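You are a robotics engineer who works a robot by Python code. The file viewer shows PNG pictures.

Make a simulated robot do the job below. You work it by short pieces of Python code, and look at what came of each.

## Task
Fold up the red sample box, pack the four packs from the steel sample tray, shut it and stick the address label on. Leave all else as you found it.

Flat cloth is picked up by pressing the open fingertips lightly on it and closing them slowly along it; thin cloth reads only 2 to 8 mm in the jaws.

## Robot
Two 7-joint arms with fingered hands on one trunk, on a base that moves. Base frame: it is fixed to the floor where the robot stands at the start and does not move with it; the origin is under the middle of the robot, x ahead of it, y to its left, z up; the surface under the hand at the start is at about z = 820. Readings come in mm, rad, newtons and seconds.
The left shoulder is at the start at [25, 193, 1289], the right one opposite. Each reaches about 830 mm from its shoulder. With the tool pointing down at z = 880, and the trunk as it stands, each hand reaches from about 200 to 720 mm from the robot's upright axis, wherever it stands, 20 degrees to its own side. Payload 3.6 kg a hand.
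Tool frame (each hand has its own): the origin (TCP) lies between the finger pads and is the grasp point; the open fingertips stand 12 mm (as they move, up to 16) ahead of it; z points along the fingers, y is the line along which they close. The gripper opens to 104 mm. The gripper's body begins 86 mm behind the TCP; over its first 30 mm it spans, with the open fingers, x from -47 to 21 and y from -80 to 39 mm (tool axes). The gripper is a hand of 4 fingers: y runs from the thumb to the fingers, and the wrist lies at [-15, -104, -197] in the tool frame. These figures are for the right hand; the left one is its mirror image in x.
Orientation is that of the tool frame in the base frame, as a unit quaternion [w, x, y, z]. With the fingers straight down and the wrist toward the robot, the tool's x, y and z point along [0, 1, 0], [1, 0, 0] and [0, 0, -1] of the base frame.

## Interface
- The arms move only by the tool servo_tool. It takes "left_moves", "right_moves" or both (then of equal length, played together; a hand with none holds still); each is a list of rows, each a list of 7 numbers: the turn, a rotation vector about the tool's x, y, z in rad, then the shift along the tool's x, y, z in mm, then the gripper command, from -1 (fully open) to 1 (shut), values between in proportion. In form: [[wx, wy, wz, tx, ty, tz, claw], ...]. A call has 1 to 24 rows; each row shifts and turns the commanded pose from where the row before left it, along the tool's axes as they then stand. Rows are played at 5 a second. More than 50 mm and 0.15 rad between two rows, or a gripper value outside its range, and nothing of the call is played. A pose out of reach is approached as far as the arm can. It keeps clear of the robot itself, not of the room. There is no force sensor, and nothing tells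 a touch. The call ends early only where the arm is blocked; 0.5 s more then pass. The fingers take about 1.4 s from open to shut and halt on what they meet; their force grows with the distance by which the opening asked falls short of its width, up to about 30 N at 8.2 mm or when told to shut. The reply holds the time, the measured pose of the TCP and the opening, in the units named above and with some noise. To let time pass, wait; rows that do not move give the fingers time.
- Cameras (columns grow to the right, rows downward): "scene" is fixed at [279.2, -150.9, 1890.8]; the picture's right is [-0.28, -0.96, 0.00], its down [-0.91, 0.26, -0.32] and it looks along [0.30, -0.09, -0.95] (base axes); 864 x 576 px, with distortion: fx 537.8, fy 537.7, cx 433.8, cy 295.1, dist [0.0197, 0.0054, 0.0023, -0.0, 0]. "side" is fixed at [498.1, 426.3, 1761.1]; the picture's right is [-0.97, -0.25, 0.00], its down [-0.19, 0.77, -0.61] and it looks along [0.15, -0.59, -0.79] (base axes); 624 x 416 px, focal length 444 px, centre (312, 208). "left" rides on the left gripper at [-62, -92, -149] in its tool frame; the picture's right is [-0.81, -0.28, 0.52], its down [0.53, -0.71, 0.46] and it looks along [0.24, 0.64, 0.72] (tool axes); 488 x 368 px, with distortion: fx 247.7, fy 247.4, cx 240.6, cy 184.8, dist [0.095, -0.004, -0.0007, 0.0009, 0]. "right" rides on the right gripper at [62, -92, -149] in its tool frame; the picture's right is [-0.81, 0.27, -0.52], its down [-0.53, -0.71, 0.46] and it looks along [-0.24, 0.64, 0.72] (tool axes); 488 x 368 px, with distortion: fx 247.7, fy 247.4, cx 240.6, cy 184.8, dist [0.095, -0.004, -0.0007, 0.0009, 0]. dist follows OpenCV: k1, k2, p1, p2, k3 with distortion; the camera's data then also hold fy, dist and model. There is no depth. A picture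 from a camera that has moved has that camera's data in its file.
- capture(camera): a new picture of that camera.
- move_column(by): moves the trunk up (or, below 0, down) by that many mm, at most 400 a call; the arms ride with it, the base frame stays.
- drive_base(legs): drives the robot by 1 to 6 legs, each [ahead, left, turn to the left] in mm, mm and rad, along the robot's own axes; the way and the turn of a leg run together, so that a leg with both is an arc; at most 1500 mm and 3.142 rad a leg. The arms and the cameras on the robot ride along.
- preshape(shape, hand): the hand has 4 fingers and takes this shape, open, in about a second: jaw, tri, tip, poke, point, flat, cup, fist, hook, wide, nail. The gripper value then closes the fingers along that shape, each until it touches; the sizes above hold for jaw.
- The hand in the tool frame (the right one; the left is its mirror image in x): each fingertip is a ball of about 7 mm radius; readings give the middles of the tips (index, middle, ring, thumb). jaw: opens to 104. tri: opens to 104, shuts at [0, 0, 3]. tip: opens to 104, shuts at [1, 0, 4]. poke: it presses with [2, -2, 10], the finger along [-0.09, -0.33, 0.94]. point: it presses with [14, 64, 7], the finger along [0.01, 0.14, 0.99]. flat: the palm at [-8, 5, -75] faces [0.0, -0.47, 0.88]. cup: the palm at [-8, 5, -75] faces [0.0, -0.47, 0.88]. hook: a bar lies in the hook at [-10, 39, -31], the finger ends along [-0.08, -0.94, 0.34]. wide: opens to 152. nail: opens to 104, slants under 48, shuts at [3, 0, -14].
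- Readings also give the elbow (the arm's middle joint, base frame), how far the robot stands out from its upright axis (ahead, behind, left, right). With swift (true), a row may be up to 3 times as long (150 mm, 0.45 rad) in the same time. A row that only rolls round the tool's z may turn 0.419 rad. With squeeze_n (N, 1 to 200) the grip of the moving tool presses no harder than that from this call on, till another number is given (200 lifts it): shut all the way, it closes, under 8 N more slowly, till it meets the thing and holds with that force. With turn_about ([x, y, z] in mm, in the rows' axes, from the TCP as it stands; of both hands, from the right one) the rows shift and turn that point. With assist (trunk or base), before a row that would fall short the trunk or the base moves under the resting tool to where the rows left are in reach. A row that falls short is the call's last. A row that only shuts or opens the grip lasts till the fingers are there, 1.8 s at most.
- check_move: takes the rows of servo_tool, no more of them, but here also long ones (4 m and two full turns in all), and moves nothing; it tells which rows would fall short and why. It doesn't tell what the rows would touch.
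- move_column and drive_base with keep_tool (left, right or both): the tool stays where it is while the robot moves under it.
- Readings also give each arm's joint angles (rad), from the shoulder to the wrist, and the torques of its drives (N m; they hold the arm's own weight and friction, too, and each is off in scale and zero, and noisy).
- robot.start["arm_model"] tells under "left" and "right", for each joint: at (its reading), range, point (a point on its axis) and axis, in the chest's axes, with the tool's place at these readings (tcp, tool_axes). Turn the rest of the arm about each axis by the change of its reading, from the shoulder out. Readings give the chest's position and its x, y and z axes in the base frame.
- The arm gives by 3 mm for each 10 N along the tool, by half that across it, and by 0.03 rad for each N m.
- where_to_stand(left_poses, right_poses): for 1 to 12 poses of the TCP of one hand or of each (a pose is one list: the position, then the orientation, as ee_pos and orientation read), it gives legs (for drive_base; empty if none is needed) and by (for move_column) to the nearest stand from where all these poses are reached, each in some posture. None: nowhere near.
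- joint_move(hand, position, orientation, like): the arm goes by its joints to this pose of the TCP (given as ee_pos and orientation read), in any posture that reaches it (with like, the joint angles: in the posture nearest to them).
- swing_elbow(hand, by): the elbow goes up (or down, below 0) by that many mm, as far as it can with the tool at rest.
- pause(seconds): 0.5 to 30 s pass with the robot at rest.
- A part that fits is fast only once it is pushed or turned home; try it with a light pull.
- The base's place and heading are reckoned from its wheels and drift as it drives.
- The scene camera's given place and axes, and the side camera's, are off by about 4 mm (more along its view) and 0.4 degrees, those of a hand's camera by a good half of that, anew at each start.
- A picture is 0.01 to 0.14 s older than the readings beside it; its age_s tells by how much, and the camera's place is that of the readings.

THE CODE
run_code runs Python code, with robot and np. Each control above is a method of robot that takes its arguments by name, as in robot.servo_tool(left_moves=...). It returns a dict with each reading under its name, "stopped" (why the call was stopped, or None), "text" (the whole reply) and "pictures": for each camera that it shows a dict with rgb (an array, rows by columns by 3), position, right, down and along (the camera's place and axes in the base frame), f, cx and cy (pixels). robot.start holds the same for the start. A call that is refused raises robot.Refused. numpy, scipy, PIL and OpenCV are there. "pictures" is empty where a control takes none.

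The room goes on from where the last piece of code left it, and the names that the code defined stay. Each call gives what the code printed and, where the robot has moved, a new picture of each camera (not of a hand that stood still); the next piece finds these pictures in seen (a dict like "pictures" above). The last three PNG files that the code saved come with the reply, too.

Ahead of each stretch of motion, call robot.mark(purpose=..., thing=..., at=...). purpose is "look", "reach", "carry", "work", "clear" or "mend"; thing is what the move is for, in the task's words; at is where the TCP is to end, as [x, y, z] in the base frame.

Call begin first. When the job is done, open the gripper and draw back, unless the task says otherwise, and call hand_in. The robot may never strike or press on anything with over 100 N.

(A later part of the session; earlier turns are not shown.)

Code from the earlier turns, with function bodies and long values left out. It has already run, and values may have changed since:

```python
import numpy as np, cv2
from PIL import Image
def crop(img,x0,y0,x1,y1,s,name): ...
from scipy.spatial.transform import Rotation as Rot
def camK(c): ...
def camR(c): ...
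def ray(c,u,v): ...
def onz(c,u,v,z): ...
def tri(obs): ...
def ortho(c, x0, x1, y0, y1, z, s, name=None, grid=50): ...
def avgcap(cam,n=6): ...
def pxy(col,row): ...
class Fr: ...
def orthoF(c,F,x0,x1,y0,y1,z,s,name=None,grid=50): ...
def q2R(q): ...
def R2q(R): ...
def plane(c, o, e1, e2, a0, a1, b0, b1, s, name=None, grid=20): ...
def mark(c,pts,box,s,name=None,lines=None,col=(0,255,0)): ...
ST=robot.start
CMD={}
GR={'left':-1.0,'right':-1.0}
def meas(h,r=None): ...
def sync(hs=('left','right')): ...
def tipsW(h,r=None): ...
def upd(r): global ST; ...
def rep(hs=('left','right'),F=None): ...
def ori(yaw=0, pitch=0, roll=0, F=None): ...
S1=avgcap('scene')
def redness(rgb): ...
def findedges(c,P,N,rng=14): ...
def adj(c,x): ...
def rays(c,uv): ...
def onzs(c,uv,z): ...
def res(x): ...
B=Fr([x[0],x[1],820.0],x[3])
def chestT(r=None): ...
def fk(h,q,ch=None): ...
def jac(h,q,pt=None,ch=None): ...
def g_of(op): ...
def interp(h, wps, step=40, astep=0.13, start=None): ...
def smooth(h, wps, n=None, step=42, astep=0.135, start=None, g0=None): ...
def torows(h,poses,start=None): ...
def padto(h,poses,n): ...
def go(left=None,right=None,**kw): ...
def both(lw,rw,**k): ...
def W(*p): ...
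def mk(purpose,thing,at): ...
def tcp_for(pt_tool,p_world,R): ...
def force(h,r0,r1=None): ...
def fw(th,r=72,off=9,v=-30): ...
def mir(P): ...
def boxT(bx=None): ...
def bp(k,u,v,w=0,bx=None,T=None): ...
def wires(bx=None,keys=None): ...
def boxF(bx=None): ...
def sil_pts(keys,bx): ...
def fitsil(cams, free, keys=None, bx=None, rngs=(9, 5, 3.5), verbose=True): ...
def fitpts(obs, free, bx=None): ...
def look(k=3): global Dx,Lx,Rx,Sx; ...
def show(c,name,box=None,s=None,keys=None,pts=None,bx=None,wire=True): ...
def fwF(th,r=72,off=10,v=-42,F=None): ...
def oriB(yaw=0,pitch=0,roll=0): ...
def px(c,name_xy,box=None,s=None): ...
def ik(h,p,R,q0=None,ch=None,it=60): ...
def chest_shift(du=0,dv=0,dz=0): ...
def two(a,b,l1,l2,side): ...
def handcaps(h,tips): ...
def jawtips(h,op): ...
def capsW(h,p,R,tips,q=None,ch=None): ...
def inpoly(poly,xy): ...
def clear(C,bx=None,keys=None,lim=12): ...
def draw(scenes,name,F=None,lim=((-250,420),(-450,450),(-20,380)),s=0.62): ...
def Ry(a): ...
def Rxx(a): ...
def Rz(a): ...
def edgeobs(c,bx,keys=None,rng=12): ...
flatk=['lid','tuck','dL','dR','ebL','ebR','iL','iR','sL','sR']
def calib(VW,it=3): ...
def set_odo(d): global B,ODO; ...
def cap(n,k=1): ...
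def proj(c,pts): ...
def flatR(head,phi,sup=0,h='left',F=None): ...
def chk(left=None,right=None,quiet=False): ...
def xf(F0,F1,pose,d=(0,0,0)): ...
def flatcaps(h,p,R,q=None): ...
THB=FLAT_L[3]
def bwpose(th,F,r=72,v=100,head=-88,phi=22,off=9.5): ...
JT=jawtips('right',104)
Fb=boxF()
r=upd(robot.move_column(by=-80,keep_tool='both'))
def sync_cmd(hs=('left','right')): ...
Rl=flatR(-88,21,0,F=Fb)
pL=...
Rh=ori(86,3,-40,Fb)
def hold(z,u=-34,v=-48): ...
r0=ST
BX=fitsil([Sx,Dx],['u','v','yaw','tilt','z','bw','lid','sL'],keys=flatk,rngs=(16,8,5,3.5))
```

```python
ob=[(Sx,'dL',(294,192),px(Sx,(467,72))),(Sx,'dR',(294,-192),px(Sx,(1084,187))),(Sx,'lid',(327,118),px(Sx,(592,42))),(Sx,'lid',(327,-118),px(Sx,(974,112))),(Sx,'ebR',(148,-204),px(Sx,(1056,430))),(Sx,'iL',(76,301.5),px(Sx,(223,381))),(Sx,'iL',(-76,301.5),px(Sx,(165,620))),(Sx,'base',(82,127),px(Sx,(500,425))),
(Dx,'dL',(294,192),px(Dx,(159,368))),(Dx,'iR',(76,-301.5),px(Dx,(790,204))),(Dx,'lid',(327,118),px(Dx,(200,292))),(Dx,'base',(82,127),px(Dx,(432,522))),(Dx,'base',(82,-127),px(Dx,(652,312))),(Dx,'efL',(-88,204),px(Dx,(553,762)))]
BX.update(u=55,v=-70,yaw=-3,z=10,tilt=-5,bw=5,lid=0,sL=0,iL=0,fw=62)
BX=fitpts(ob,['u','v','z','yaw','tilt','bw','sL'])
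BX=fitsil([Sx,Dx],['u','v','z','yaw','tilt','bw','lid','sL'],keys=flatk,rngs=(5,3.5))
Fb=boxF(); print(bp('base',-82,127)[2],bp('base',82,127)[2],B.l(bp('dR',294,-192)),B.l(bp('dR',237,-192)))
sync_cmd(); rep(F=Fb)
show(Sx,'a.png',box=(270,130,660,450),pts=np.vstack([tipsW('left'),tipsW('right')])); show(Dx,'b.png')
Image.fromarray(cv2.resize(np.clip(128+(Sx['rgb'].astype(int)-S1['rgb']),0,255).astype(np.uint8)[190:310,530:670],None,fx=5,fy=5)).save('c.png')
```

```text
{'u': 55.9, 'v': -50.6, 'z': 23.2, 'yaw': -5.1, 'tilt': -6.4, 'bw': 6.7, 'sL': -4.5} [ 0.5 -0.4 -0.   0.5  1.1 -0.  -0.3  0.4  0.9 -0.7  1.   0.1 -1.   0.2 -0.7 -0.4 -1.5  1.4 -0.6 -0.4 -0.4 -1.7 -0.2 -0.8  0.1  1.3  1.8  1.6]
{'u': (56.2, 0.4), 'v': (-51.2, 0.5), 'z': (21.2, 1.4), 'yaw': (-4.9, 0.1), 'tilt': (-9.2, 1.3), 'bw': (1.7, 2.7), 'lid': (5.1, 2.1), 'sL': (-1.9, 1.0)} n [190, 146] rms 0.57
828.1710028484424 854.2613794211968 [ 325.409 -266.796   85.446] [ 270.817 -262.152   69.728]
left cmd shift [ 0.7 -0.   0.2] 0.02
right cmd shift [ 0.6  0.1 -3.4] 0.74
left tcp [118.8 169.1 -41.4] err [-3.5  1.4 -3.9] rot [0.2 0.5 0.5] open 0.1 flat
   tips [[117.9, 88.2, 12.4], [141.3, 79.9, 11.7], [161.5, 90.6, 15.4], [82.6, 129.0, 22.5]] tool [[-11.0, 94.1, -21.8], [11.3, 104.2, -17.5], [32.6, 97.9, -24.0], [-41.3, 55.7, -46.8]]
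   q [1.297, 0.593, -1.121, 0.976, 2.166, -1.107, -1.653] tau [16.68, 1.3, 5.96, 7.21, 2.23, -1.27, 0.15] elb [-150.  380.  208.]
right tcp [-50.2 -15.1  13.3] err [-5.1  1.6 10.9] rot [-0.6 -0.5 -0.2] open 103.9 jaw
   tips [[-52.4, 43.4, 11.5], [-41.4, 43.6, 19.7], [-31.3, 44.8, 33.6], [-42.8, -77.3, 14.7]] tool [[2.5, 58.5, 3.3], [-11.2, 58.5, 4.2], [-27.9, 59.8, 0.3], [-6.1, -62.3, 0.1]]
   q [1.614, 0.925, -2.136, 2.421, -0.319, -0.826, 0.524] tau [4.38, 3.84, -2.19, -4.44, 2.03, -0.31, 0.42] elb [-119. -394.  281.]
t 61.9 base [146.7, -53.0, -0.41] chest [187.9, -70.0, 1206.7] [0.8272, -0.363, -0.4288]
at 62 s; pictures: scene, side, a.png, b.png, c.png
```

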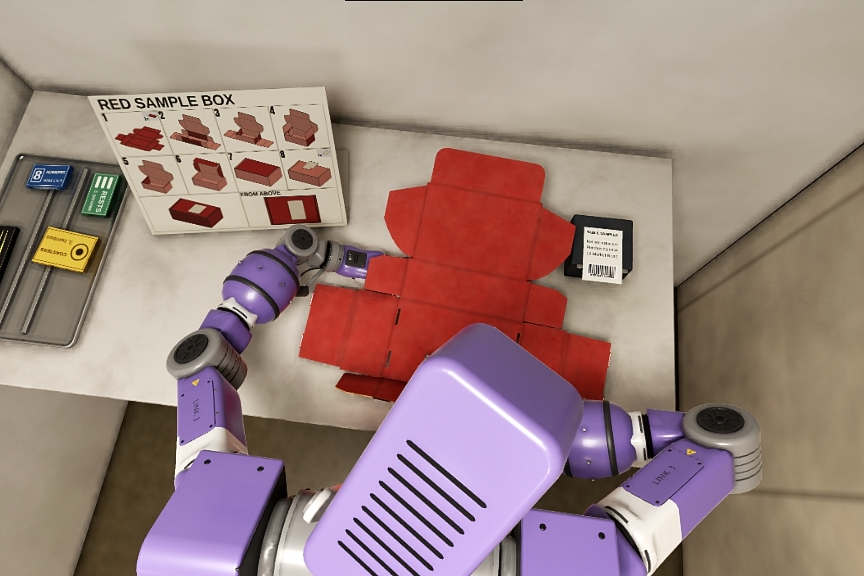

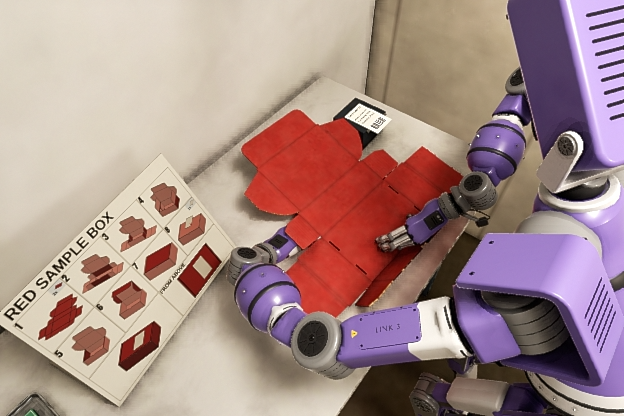

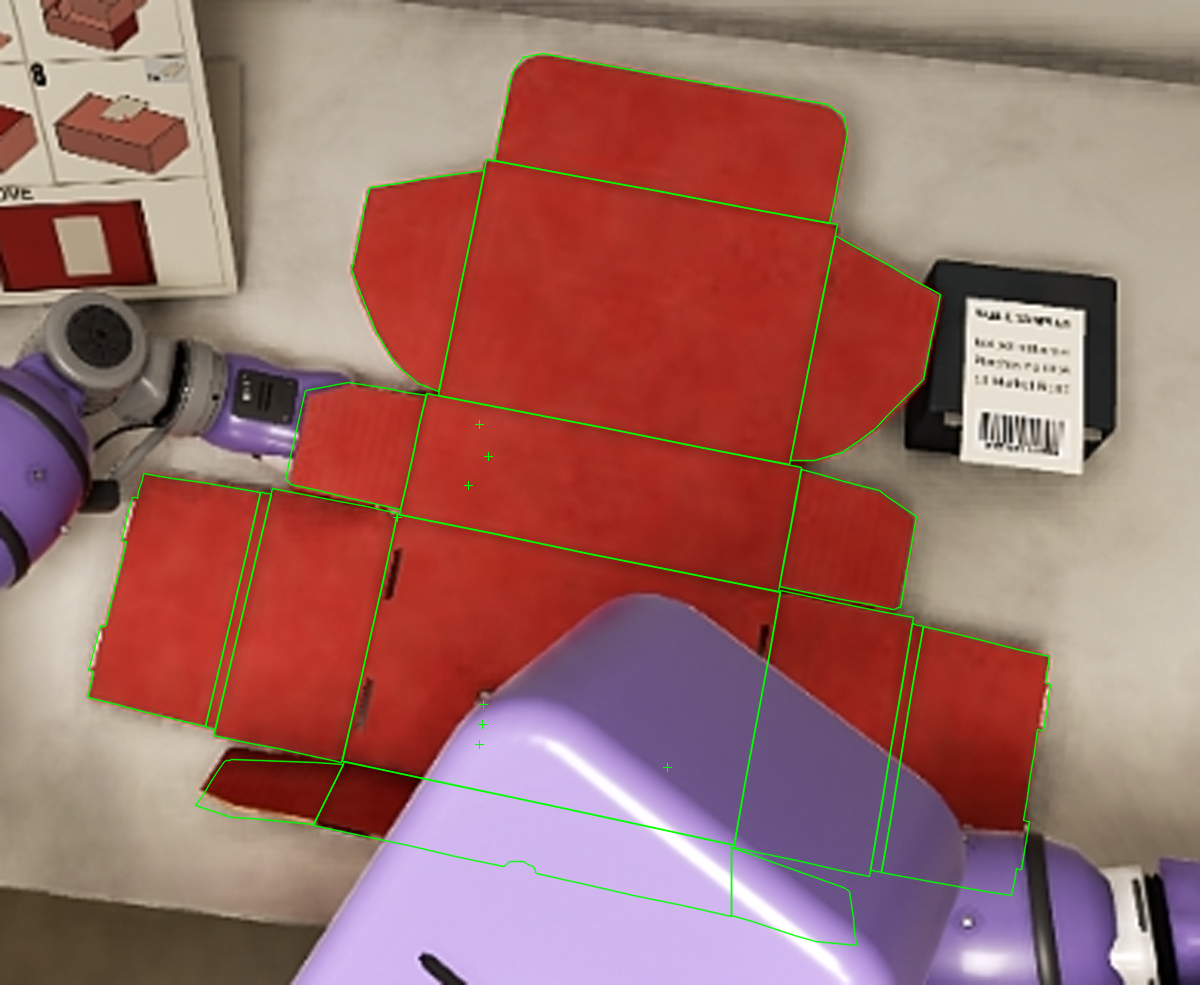

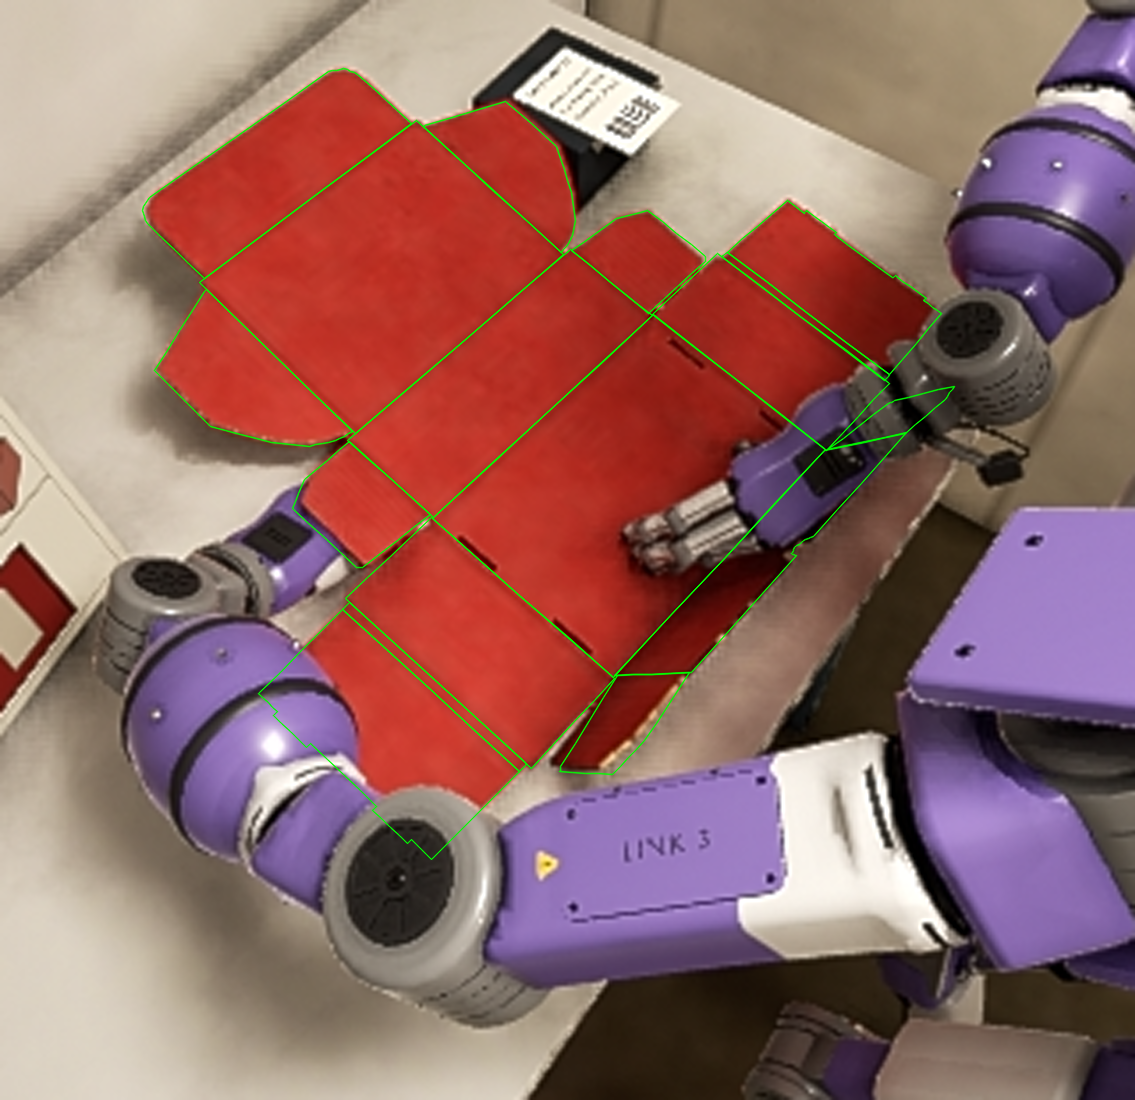

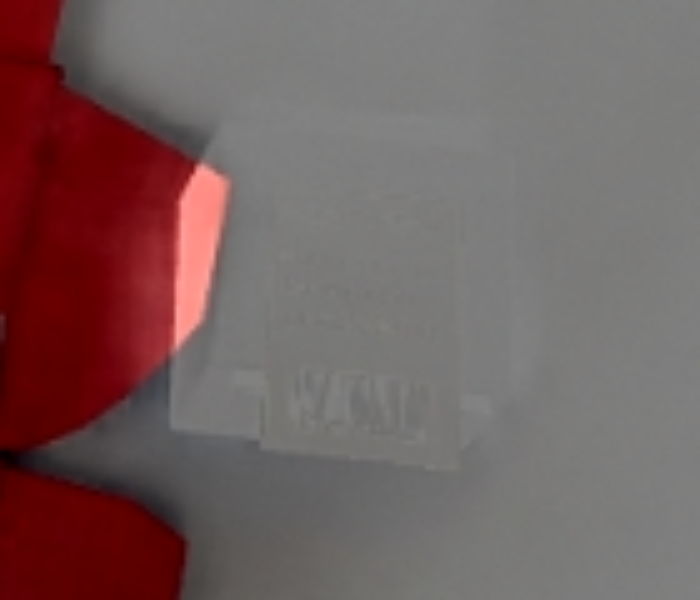

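```python
p0,R0_=CMD['left']
Rl=flatR(-82,21,0,F=Fb); t0=Fb.l(p0+R0_@THB); print(t0)
pL=smooth('left',[(tcp_for(THB,Fb.w([126,112,25]),Rl),Rl,None)],step=16)
if chk(left=pL):
    mk('mend','back wall of the red sample box',pL[-1][0])
    go(left=pL); rep(F=Fb); look()
    BX=fitsil([Sx,Dx],['u','v','z','yaw','tilt','bw','lid','sL'],keys=flatk,rngs=(12,6,3.5))
    show(Sx,'a.png',box=(270,130,660,450),pts=np.vstack([tipsW('left'),tipsW('right')])); show(Dx,'b.png'); show(Lx,'c.png',wire=False)
```

```text
[ 85.953 127.038  27.201]
every row is in reach
left tcp [158.8 155.1 -41.9] err [-2.4  1.4 -2.2] rot [ 0.1 -0.4 -0.2] open 0.1 flat
   tips [[158.8, 73.6, 12.5], [181.3, 64.5, 14.6], [201.9, 77.5, 15.8], [123.9, 113.6, 23.3]] tool [[-10.6, 94.9, -21.9], [10.4, 106.9, -19.4], [32.6, 97.9, -24.0], [-39.7, 57.5, -48.1]]
   q [1.368, 0.431, -1.098, 0.705, 2.152, -1.166, -1.73] tau [20.42, 0.79, 6.13, 6.24, 2.12, -0.37, 0.41] elb [-116.  333.  212.]
right tcp [-45.6 -15.6  15.6] err [-0.5  1.1 13.2] rot [-0.7 -1.  -0.2] open 103.0 jaw
   tips [[-51.3, 42.9, 12.1], [-36.9, 43.1, 22.0], [-26.9, 44.3, 36.0], [-41.0, -77.8, 13.6]] tool [[6.2, 58.5, 2.2], [-11.2, 58.5, 4.2], [-27.9, 59.8, 0.3], [-1.7, -62.3, 1.0]]
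   q [1.618, 0.925, -2.133, 2.414, -0.318, -0.822, 0.52] tau [1.13, 2.61, -5.09, -1.7, 3.2, 0.67, 0.76] elb [-117. -394.  285.]
t 63.3 base [146.8, -53.0, -0.41] chest [188.1, -70.1, 1206.6] [0.8272, -0.3629, -0.4291]
{'u': (59.0, 0.5), 'v': (-55.1, 0.5), 'z': (11.4, 1.6), 'yaw': (-4.6, 0.1), 'tilt': (-2.1, 1.1), 'bw': (23.5, 2.0), 'lid': (-4.8, 2.1), 'sL': (4.7, 1.5)} n [199, 151] rms 0.9
at 64 s; pictures: scene, right, left, side, a.png, b.png, c.png
```

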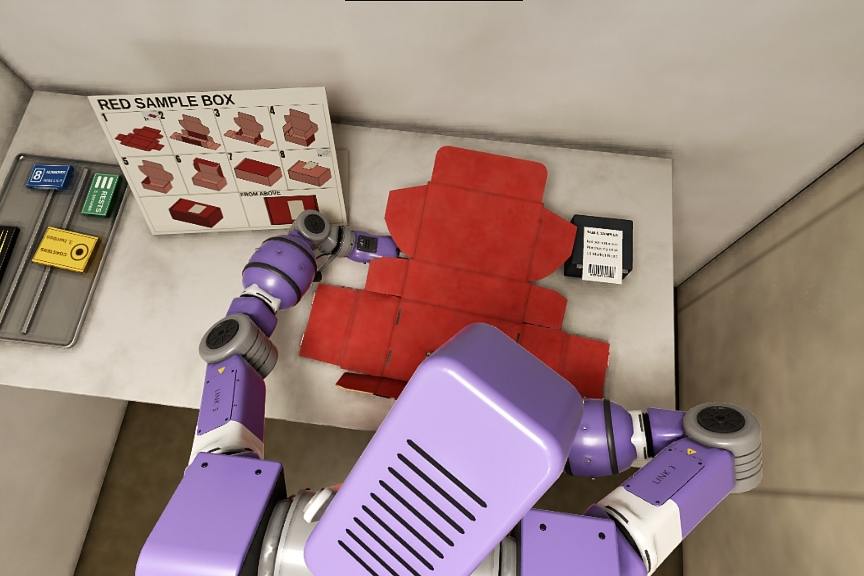

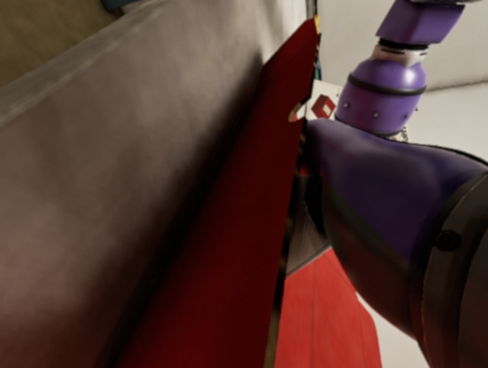

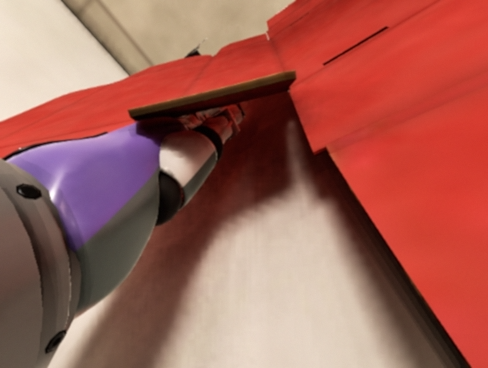

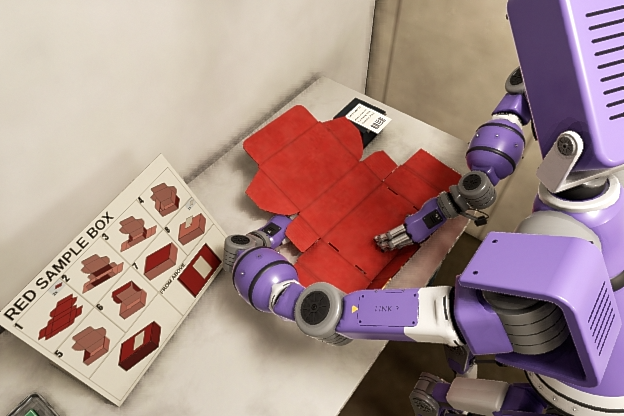

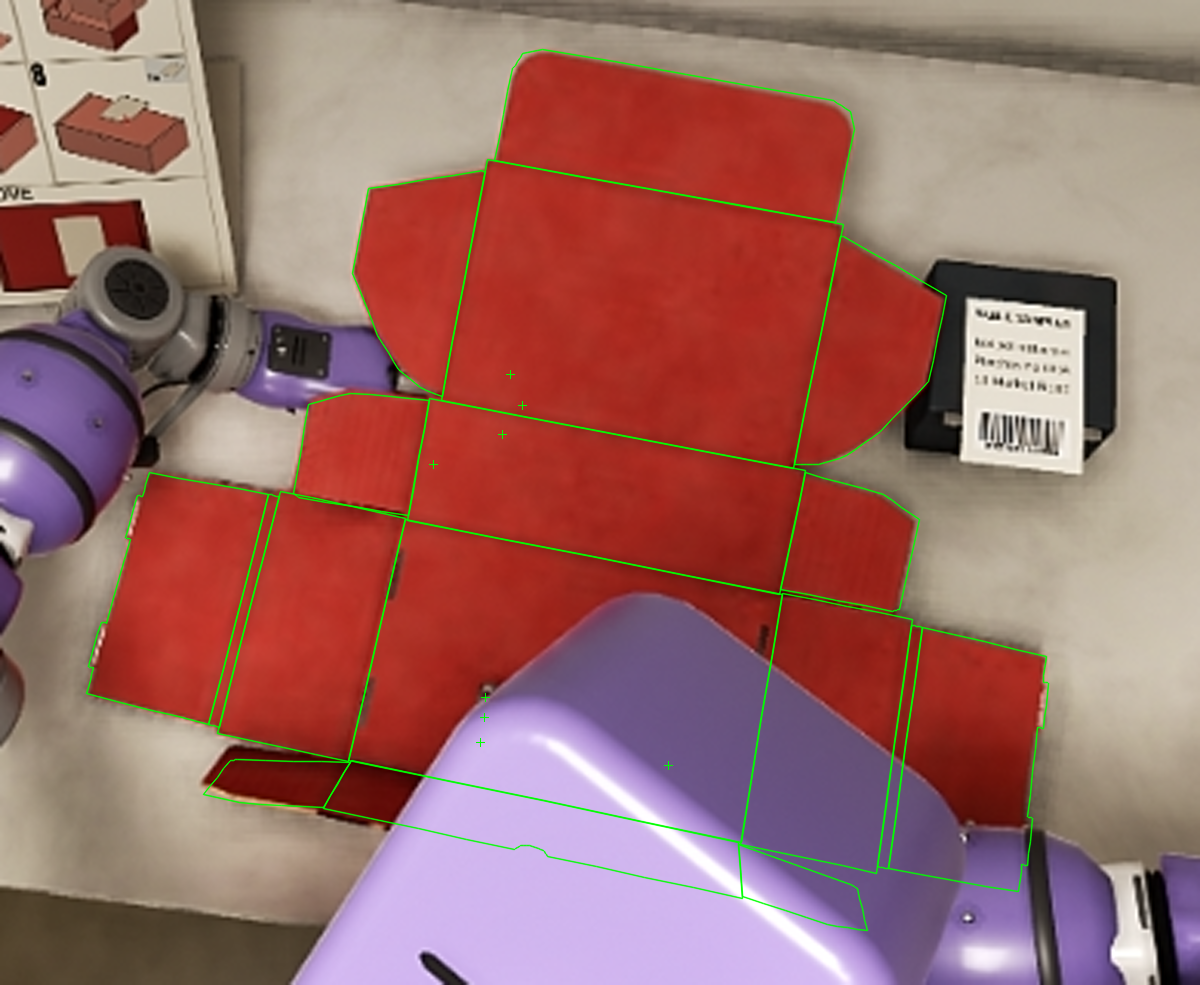

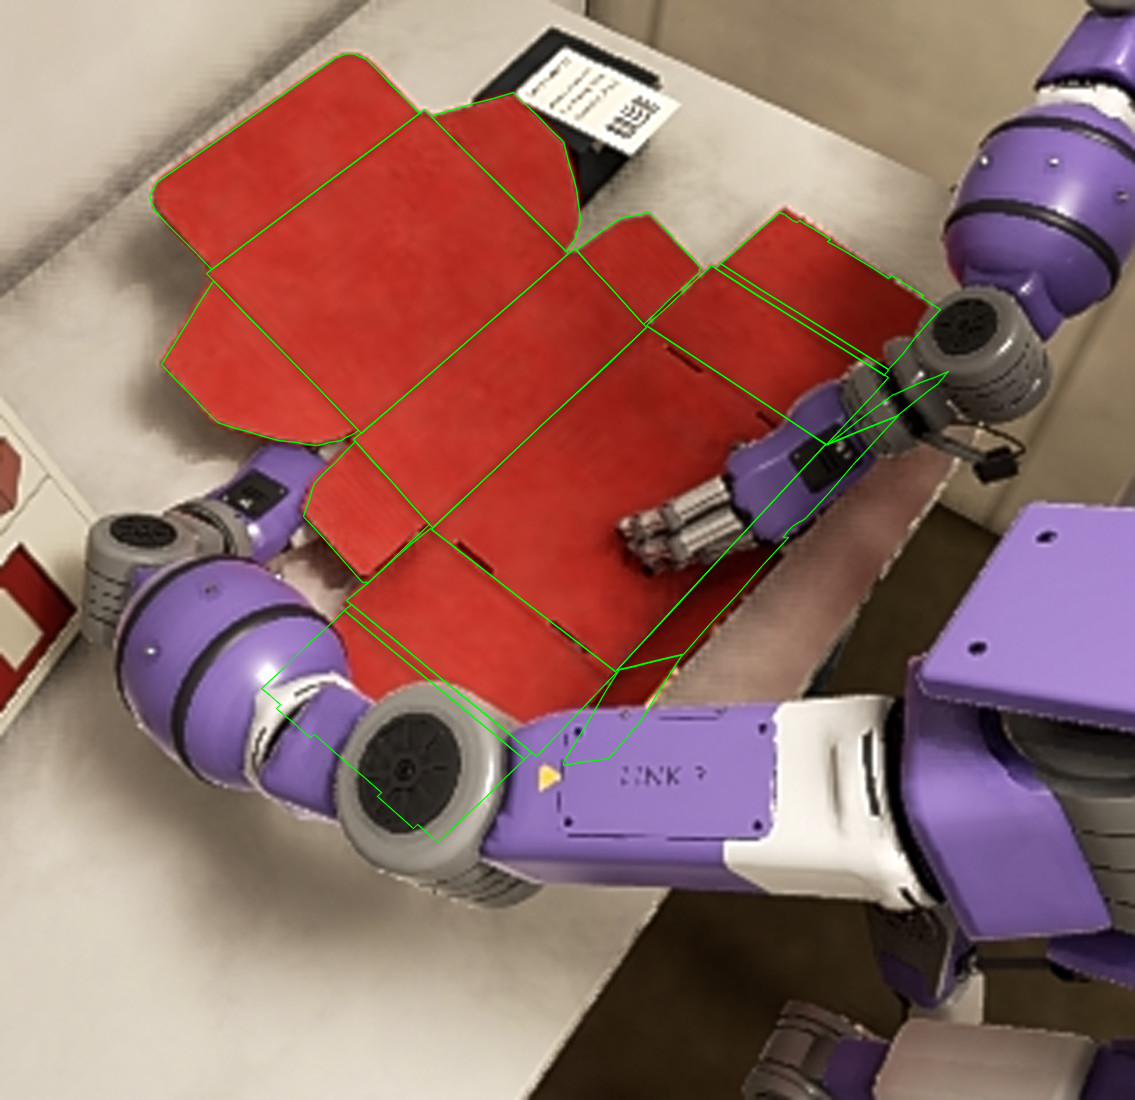

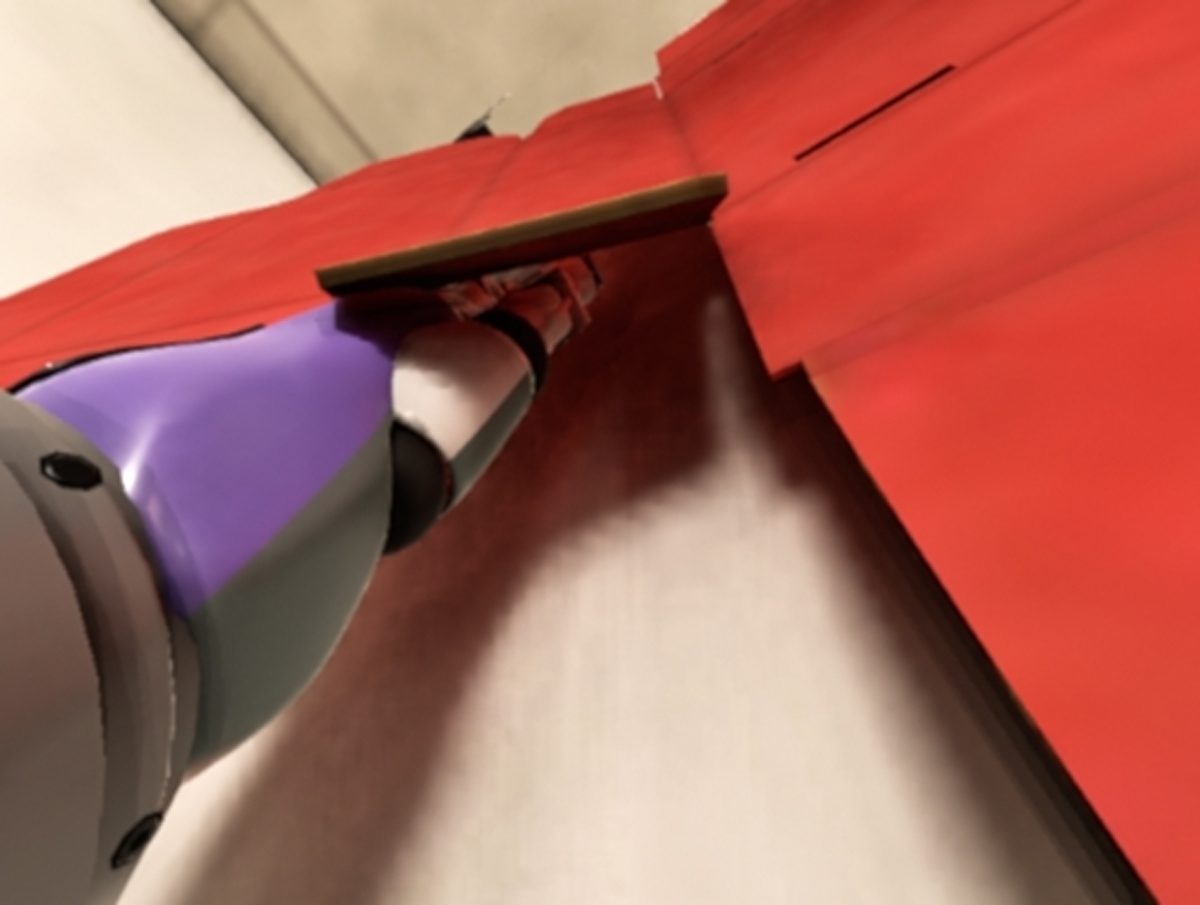

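```python
BX.update(u=57.5,v=-53,yaw=-4.7,z=7,tilt=-4,bw=16,lid=0,sL=2)
Fb=boxF(); HM=(JT[0]+JT[3])/2
def hold(z,u,v,lean=40,yaw=88):
    R=ori(yaw,3*lean/40,-lean,Fb); return (tcp_for(HM,Fb.w([u,v,z]),R),R,-1)
print(Fb.l(CMD['right'][0]+CMD['right'][1]@HM))
pR=smooth('right',[hold(20,-46,-18,31,92),hold(34,-34,-24,24,90),hold(36,-4,-42,36,88),hold(28,0,-44,41,88)])
if chk(right=pR):
    mk('mend','floor of the red sample box',pR[-1][0])
    go(right=pR); r0=ST; rep(['right'],Fb); look()
    BX=fitsil([Sx,Dx],['u','v','z','yaw','tilt','roll','bw','lid','sL'],keys=flatk,rngs=(12,6,3.5))
    show(Sx,'a.png',box=(270,130,660,450),pts=np.vstack([tipsW('left'),tipsW('right')])); show(Dx,'b.png'); print(boxF().l(tipsW('right')),boxF().l(tipsW('left')))
```

```text
[-47.172 -15.27   -1.441]
every row is in reach
right tcp [  0.7 -42.4  31.6] err [ 0.1  1.2 -0.3] rot [-0.2 -0.1 -0. ] open 102.9 jaw
   tips [[-2.2, 15.8, 27.2], [11.9, 15.9, 38.0], [21.9, 16.7, 52.0], [1.5, -102.0, 28.5]] tool [[6.5, 58.0, 3.0], [-11.2, 58.5, 4.2], [-27.9, 59.8, 0.3], [0.0, -59.7, 1.2]]
   q [1.744, 1.03, -2.117, 2.368, -0.206, -0.672, 0.506] tau [9.61, 1.94, 4.8, 3.45, -0.41, 0.25, 0.03] elb [-133. -414.  315.]
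t 65.8 base [146.8, -53.0, -0.41] chest [188.8, -69.7, 1207.3] [0.8269, -0.3627, -0.4298]
{'u': (56.6, 0.6), 'v': (-52.6, 0.5), 'z': (18.4, 2.9), 'yaw': (-4.7, 0.1), 'tilt': (-9.8, 2.3), 'roll': (0.5, 0.3), 'bw': (4.2, 3.6), 'lid': (-1.0, 2.2), 'sL': (-0.8, 1.5)} n [189, 126] rms 0.6
[[  -1.314   15.473   27.249]
 [  12.803   15.57    38.005]
 [  22.81    16.346   51.971]
 [   2.406 -102.355   28.452]] [[158.333  72.832  18.665]
 [183.098  66.629  13.022]
 [203.326  77.412  18.263]
 [123.813 114.68   25.17 ]]
at 66 s; pictures: scene, right, side, a.png, b.png
```

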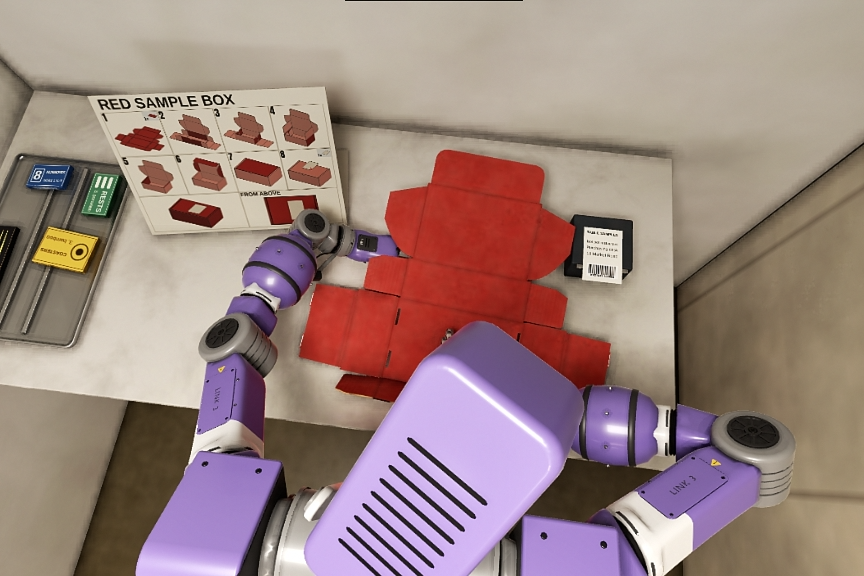

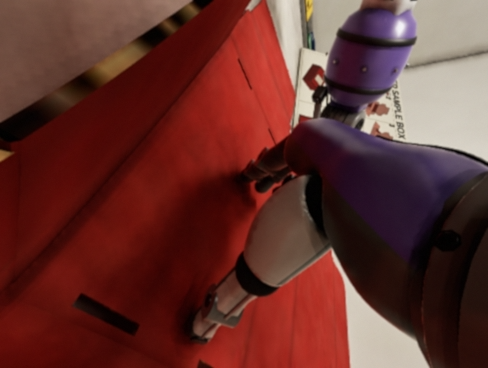

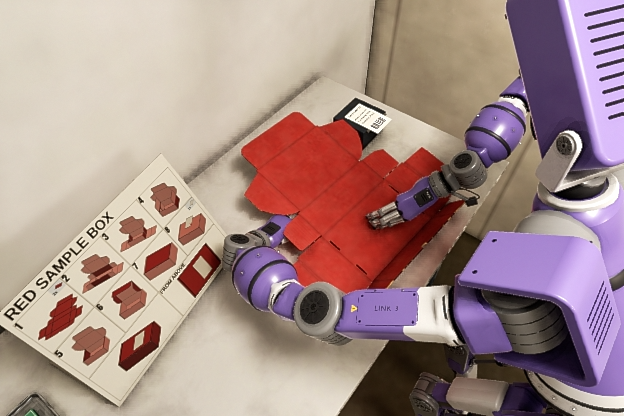

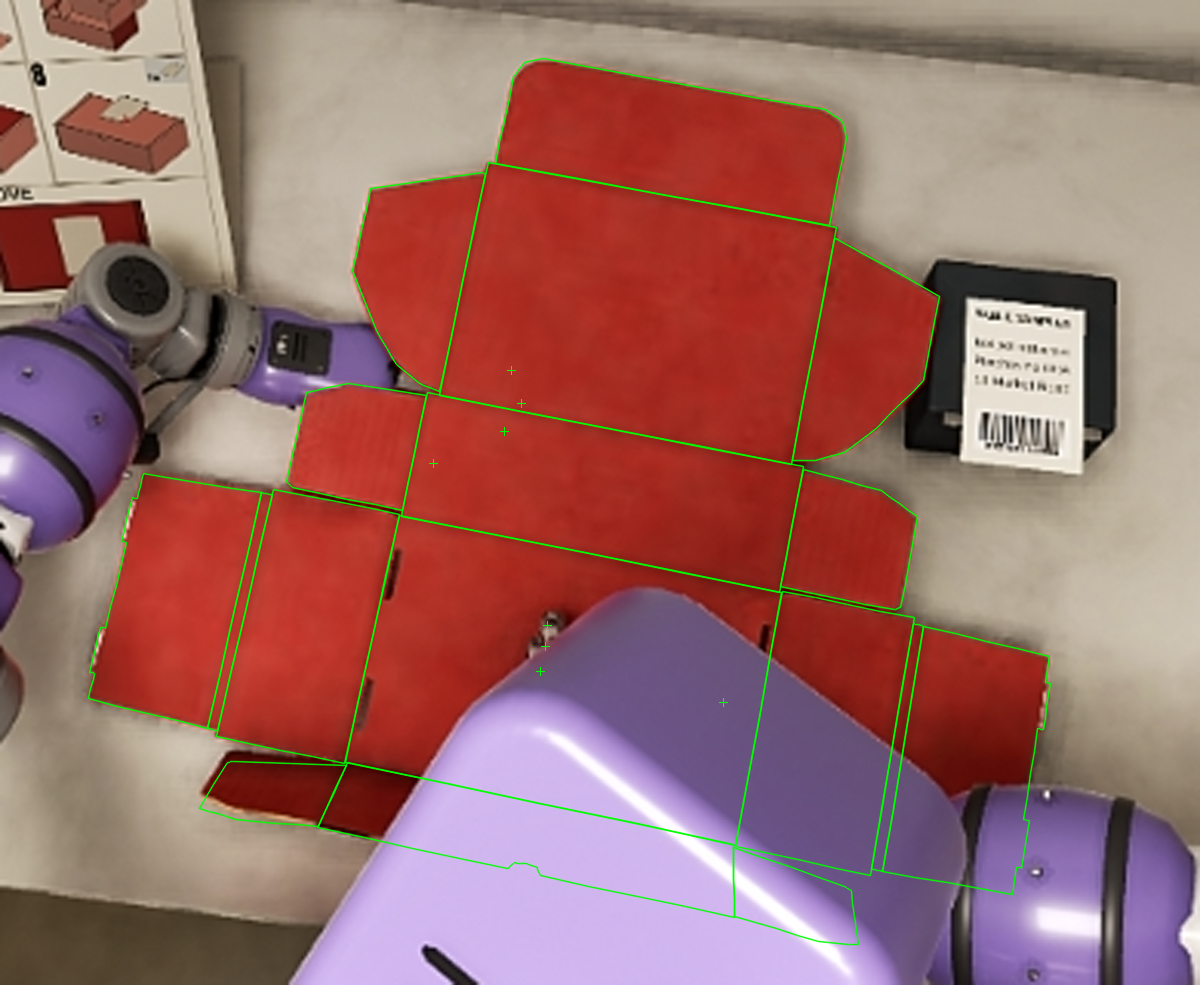

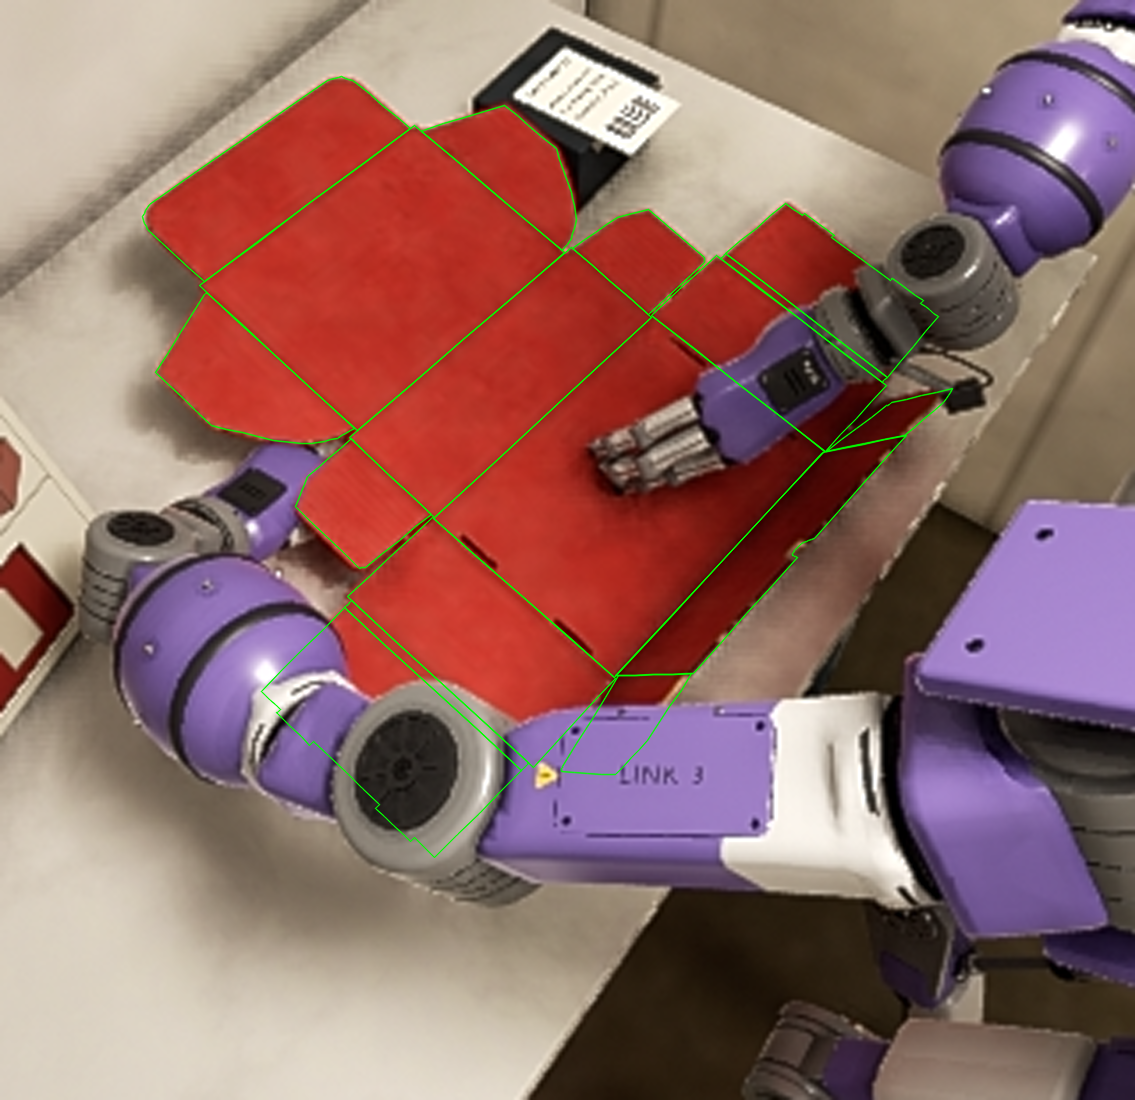

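```python
BX.update(z=1.5,tilt=0,roll=0,sL=0,lid=0); Fb=boxF()
pR=interp('right',[(*hold(12,-4,-44,41)[:2],-1,9),(*hold(1,-4,-44,41)[:2],-1,6)])
def bwp(th,r,v,head,phi=21): p,R=bwpose(th,Fb,r,v,head,phi); return (p,R,None)
pL=interp('left',[(*bwp(40,58,108,-82)[:2],None,6)])
n=max(len(pL),len(pR)); pL=padto('left',pL,n)
pL+=interp('left',[bwp(52,66,102,-84),bwp(66,72,98,-86),bwp(80,75,96,-88)],start=pL[-1][:2])
q=None
for p,R,g in pL:
    q,e=ik('left',p,R,q); print(round(e,1),q[3].round(2),B.l(fk('left',q)[2][5]).round(0),end=' | ')
if chk(left=pL,right=pR):
    mk('work','back wall of the red sample box',pL[-1][0])
    go(left=pL,right=pR); rep(F=Fb); print(force('right',r0)); look()
    BX.update(bw=80,ebL=5)
    BX=fitsil([Sx,Dx],['u','v','yaw','bw','lid'],keys=flatk,rngs=(12,6,3.5))
    show(Sx,'a.png',box=(270,130,660,450)); show(Dx,'b.png',box=(200,30,520,350)); show(Lx,'c.png')
```

```text
0.0 0.69 [238. 254. 110.] | 0.0 0.68 [241. 252. 114.] | 0.0 0.68 [241. 252. 114.] | 0.0 0.68 [241. 252. 114.] | 0.0 0.73 [246. 244. 130.] | 0.0 0.85 [242. 239. 146.] | 0.0 0.96 [234. 236. 156.] | every row is in reach
left tcp [143.3 132.    8.6] err [-0.4 -1.9 -0.5] rot [0.2 0.1 0.3] open 96.0 flat
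   tips [[134.1, 50.2, 65.9], [158.1, 41.6, 60.6], [179.3, 50.4, 65.8], [108.2, 93.2, 74.1]] tool [[-12.6, 96.4, -24.6], [11.1, 103.5, -16.3], [32.6, 97.9, -24.0], [-36.7, 58.2, -47.9]]
   q [1.424, 0.527, -1.161, 0.979, 2.149, -1.157, -1.562] tau [16.34, 0.5, 5.92, 4.46, 1.58, -0.83, 0.26] elb [-123.  364.  228.]
right tcp [ -3.4 -41.3  11.7] err [-0.1  2.3  6.8] rot [ 0.4 -0.5  0.4] open 101.9 jaw
   tips [[-7.6, 19.5, 7.9], [7.3, 17.0, 18.8], [17.2, 17.7, 32.8], [-0.2, -101.1, 9.0]] tool [[7.2, 60.6, 2.6], [-11.2, 58.5, 4.2], [-27.9, 59.8, 0.3], [-2.1, -59.8, 1.7]]
   q [1.677, 1.011, -2.115, 2.323, -0.311, -0.658, 0.559] tau [4.58, 3.03, -2.12, 0.67, 1.85, -0.06, 0.4] elb [-130. -409.  301.]
t 67.7 base [146.8, -53.0, -0.41] chest [190.0, -70.6, 1206.1] [0.8261, -0.3624, -0.4316]
[ 3.4  4.  14.7]
{'u': (53.5, 0.3), 'v': (-48.1, 0.3), 'yaw': (-2.4, 0.1), 'bw': (72.2, 0.5), 'lid': (-4.4, 0.7)} n [181, 144] rms 0.64
at 68 s; pictures: scene, right, left, side, a.png, b.png, c.png
```

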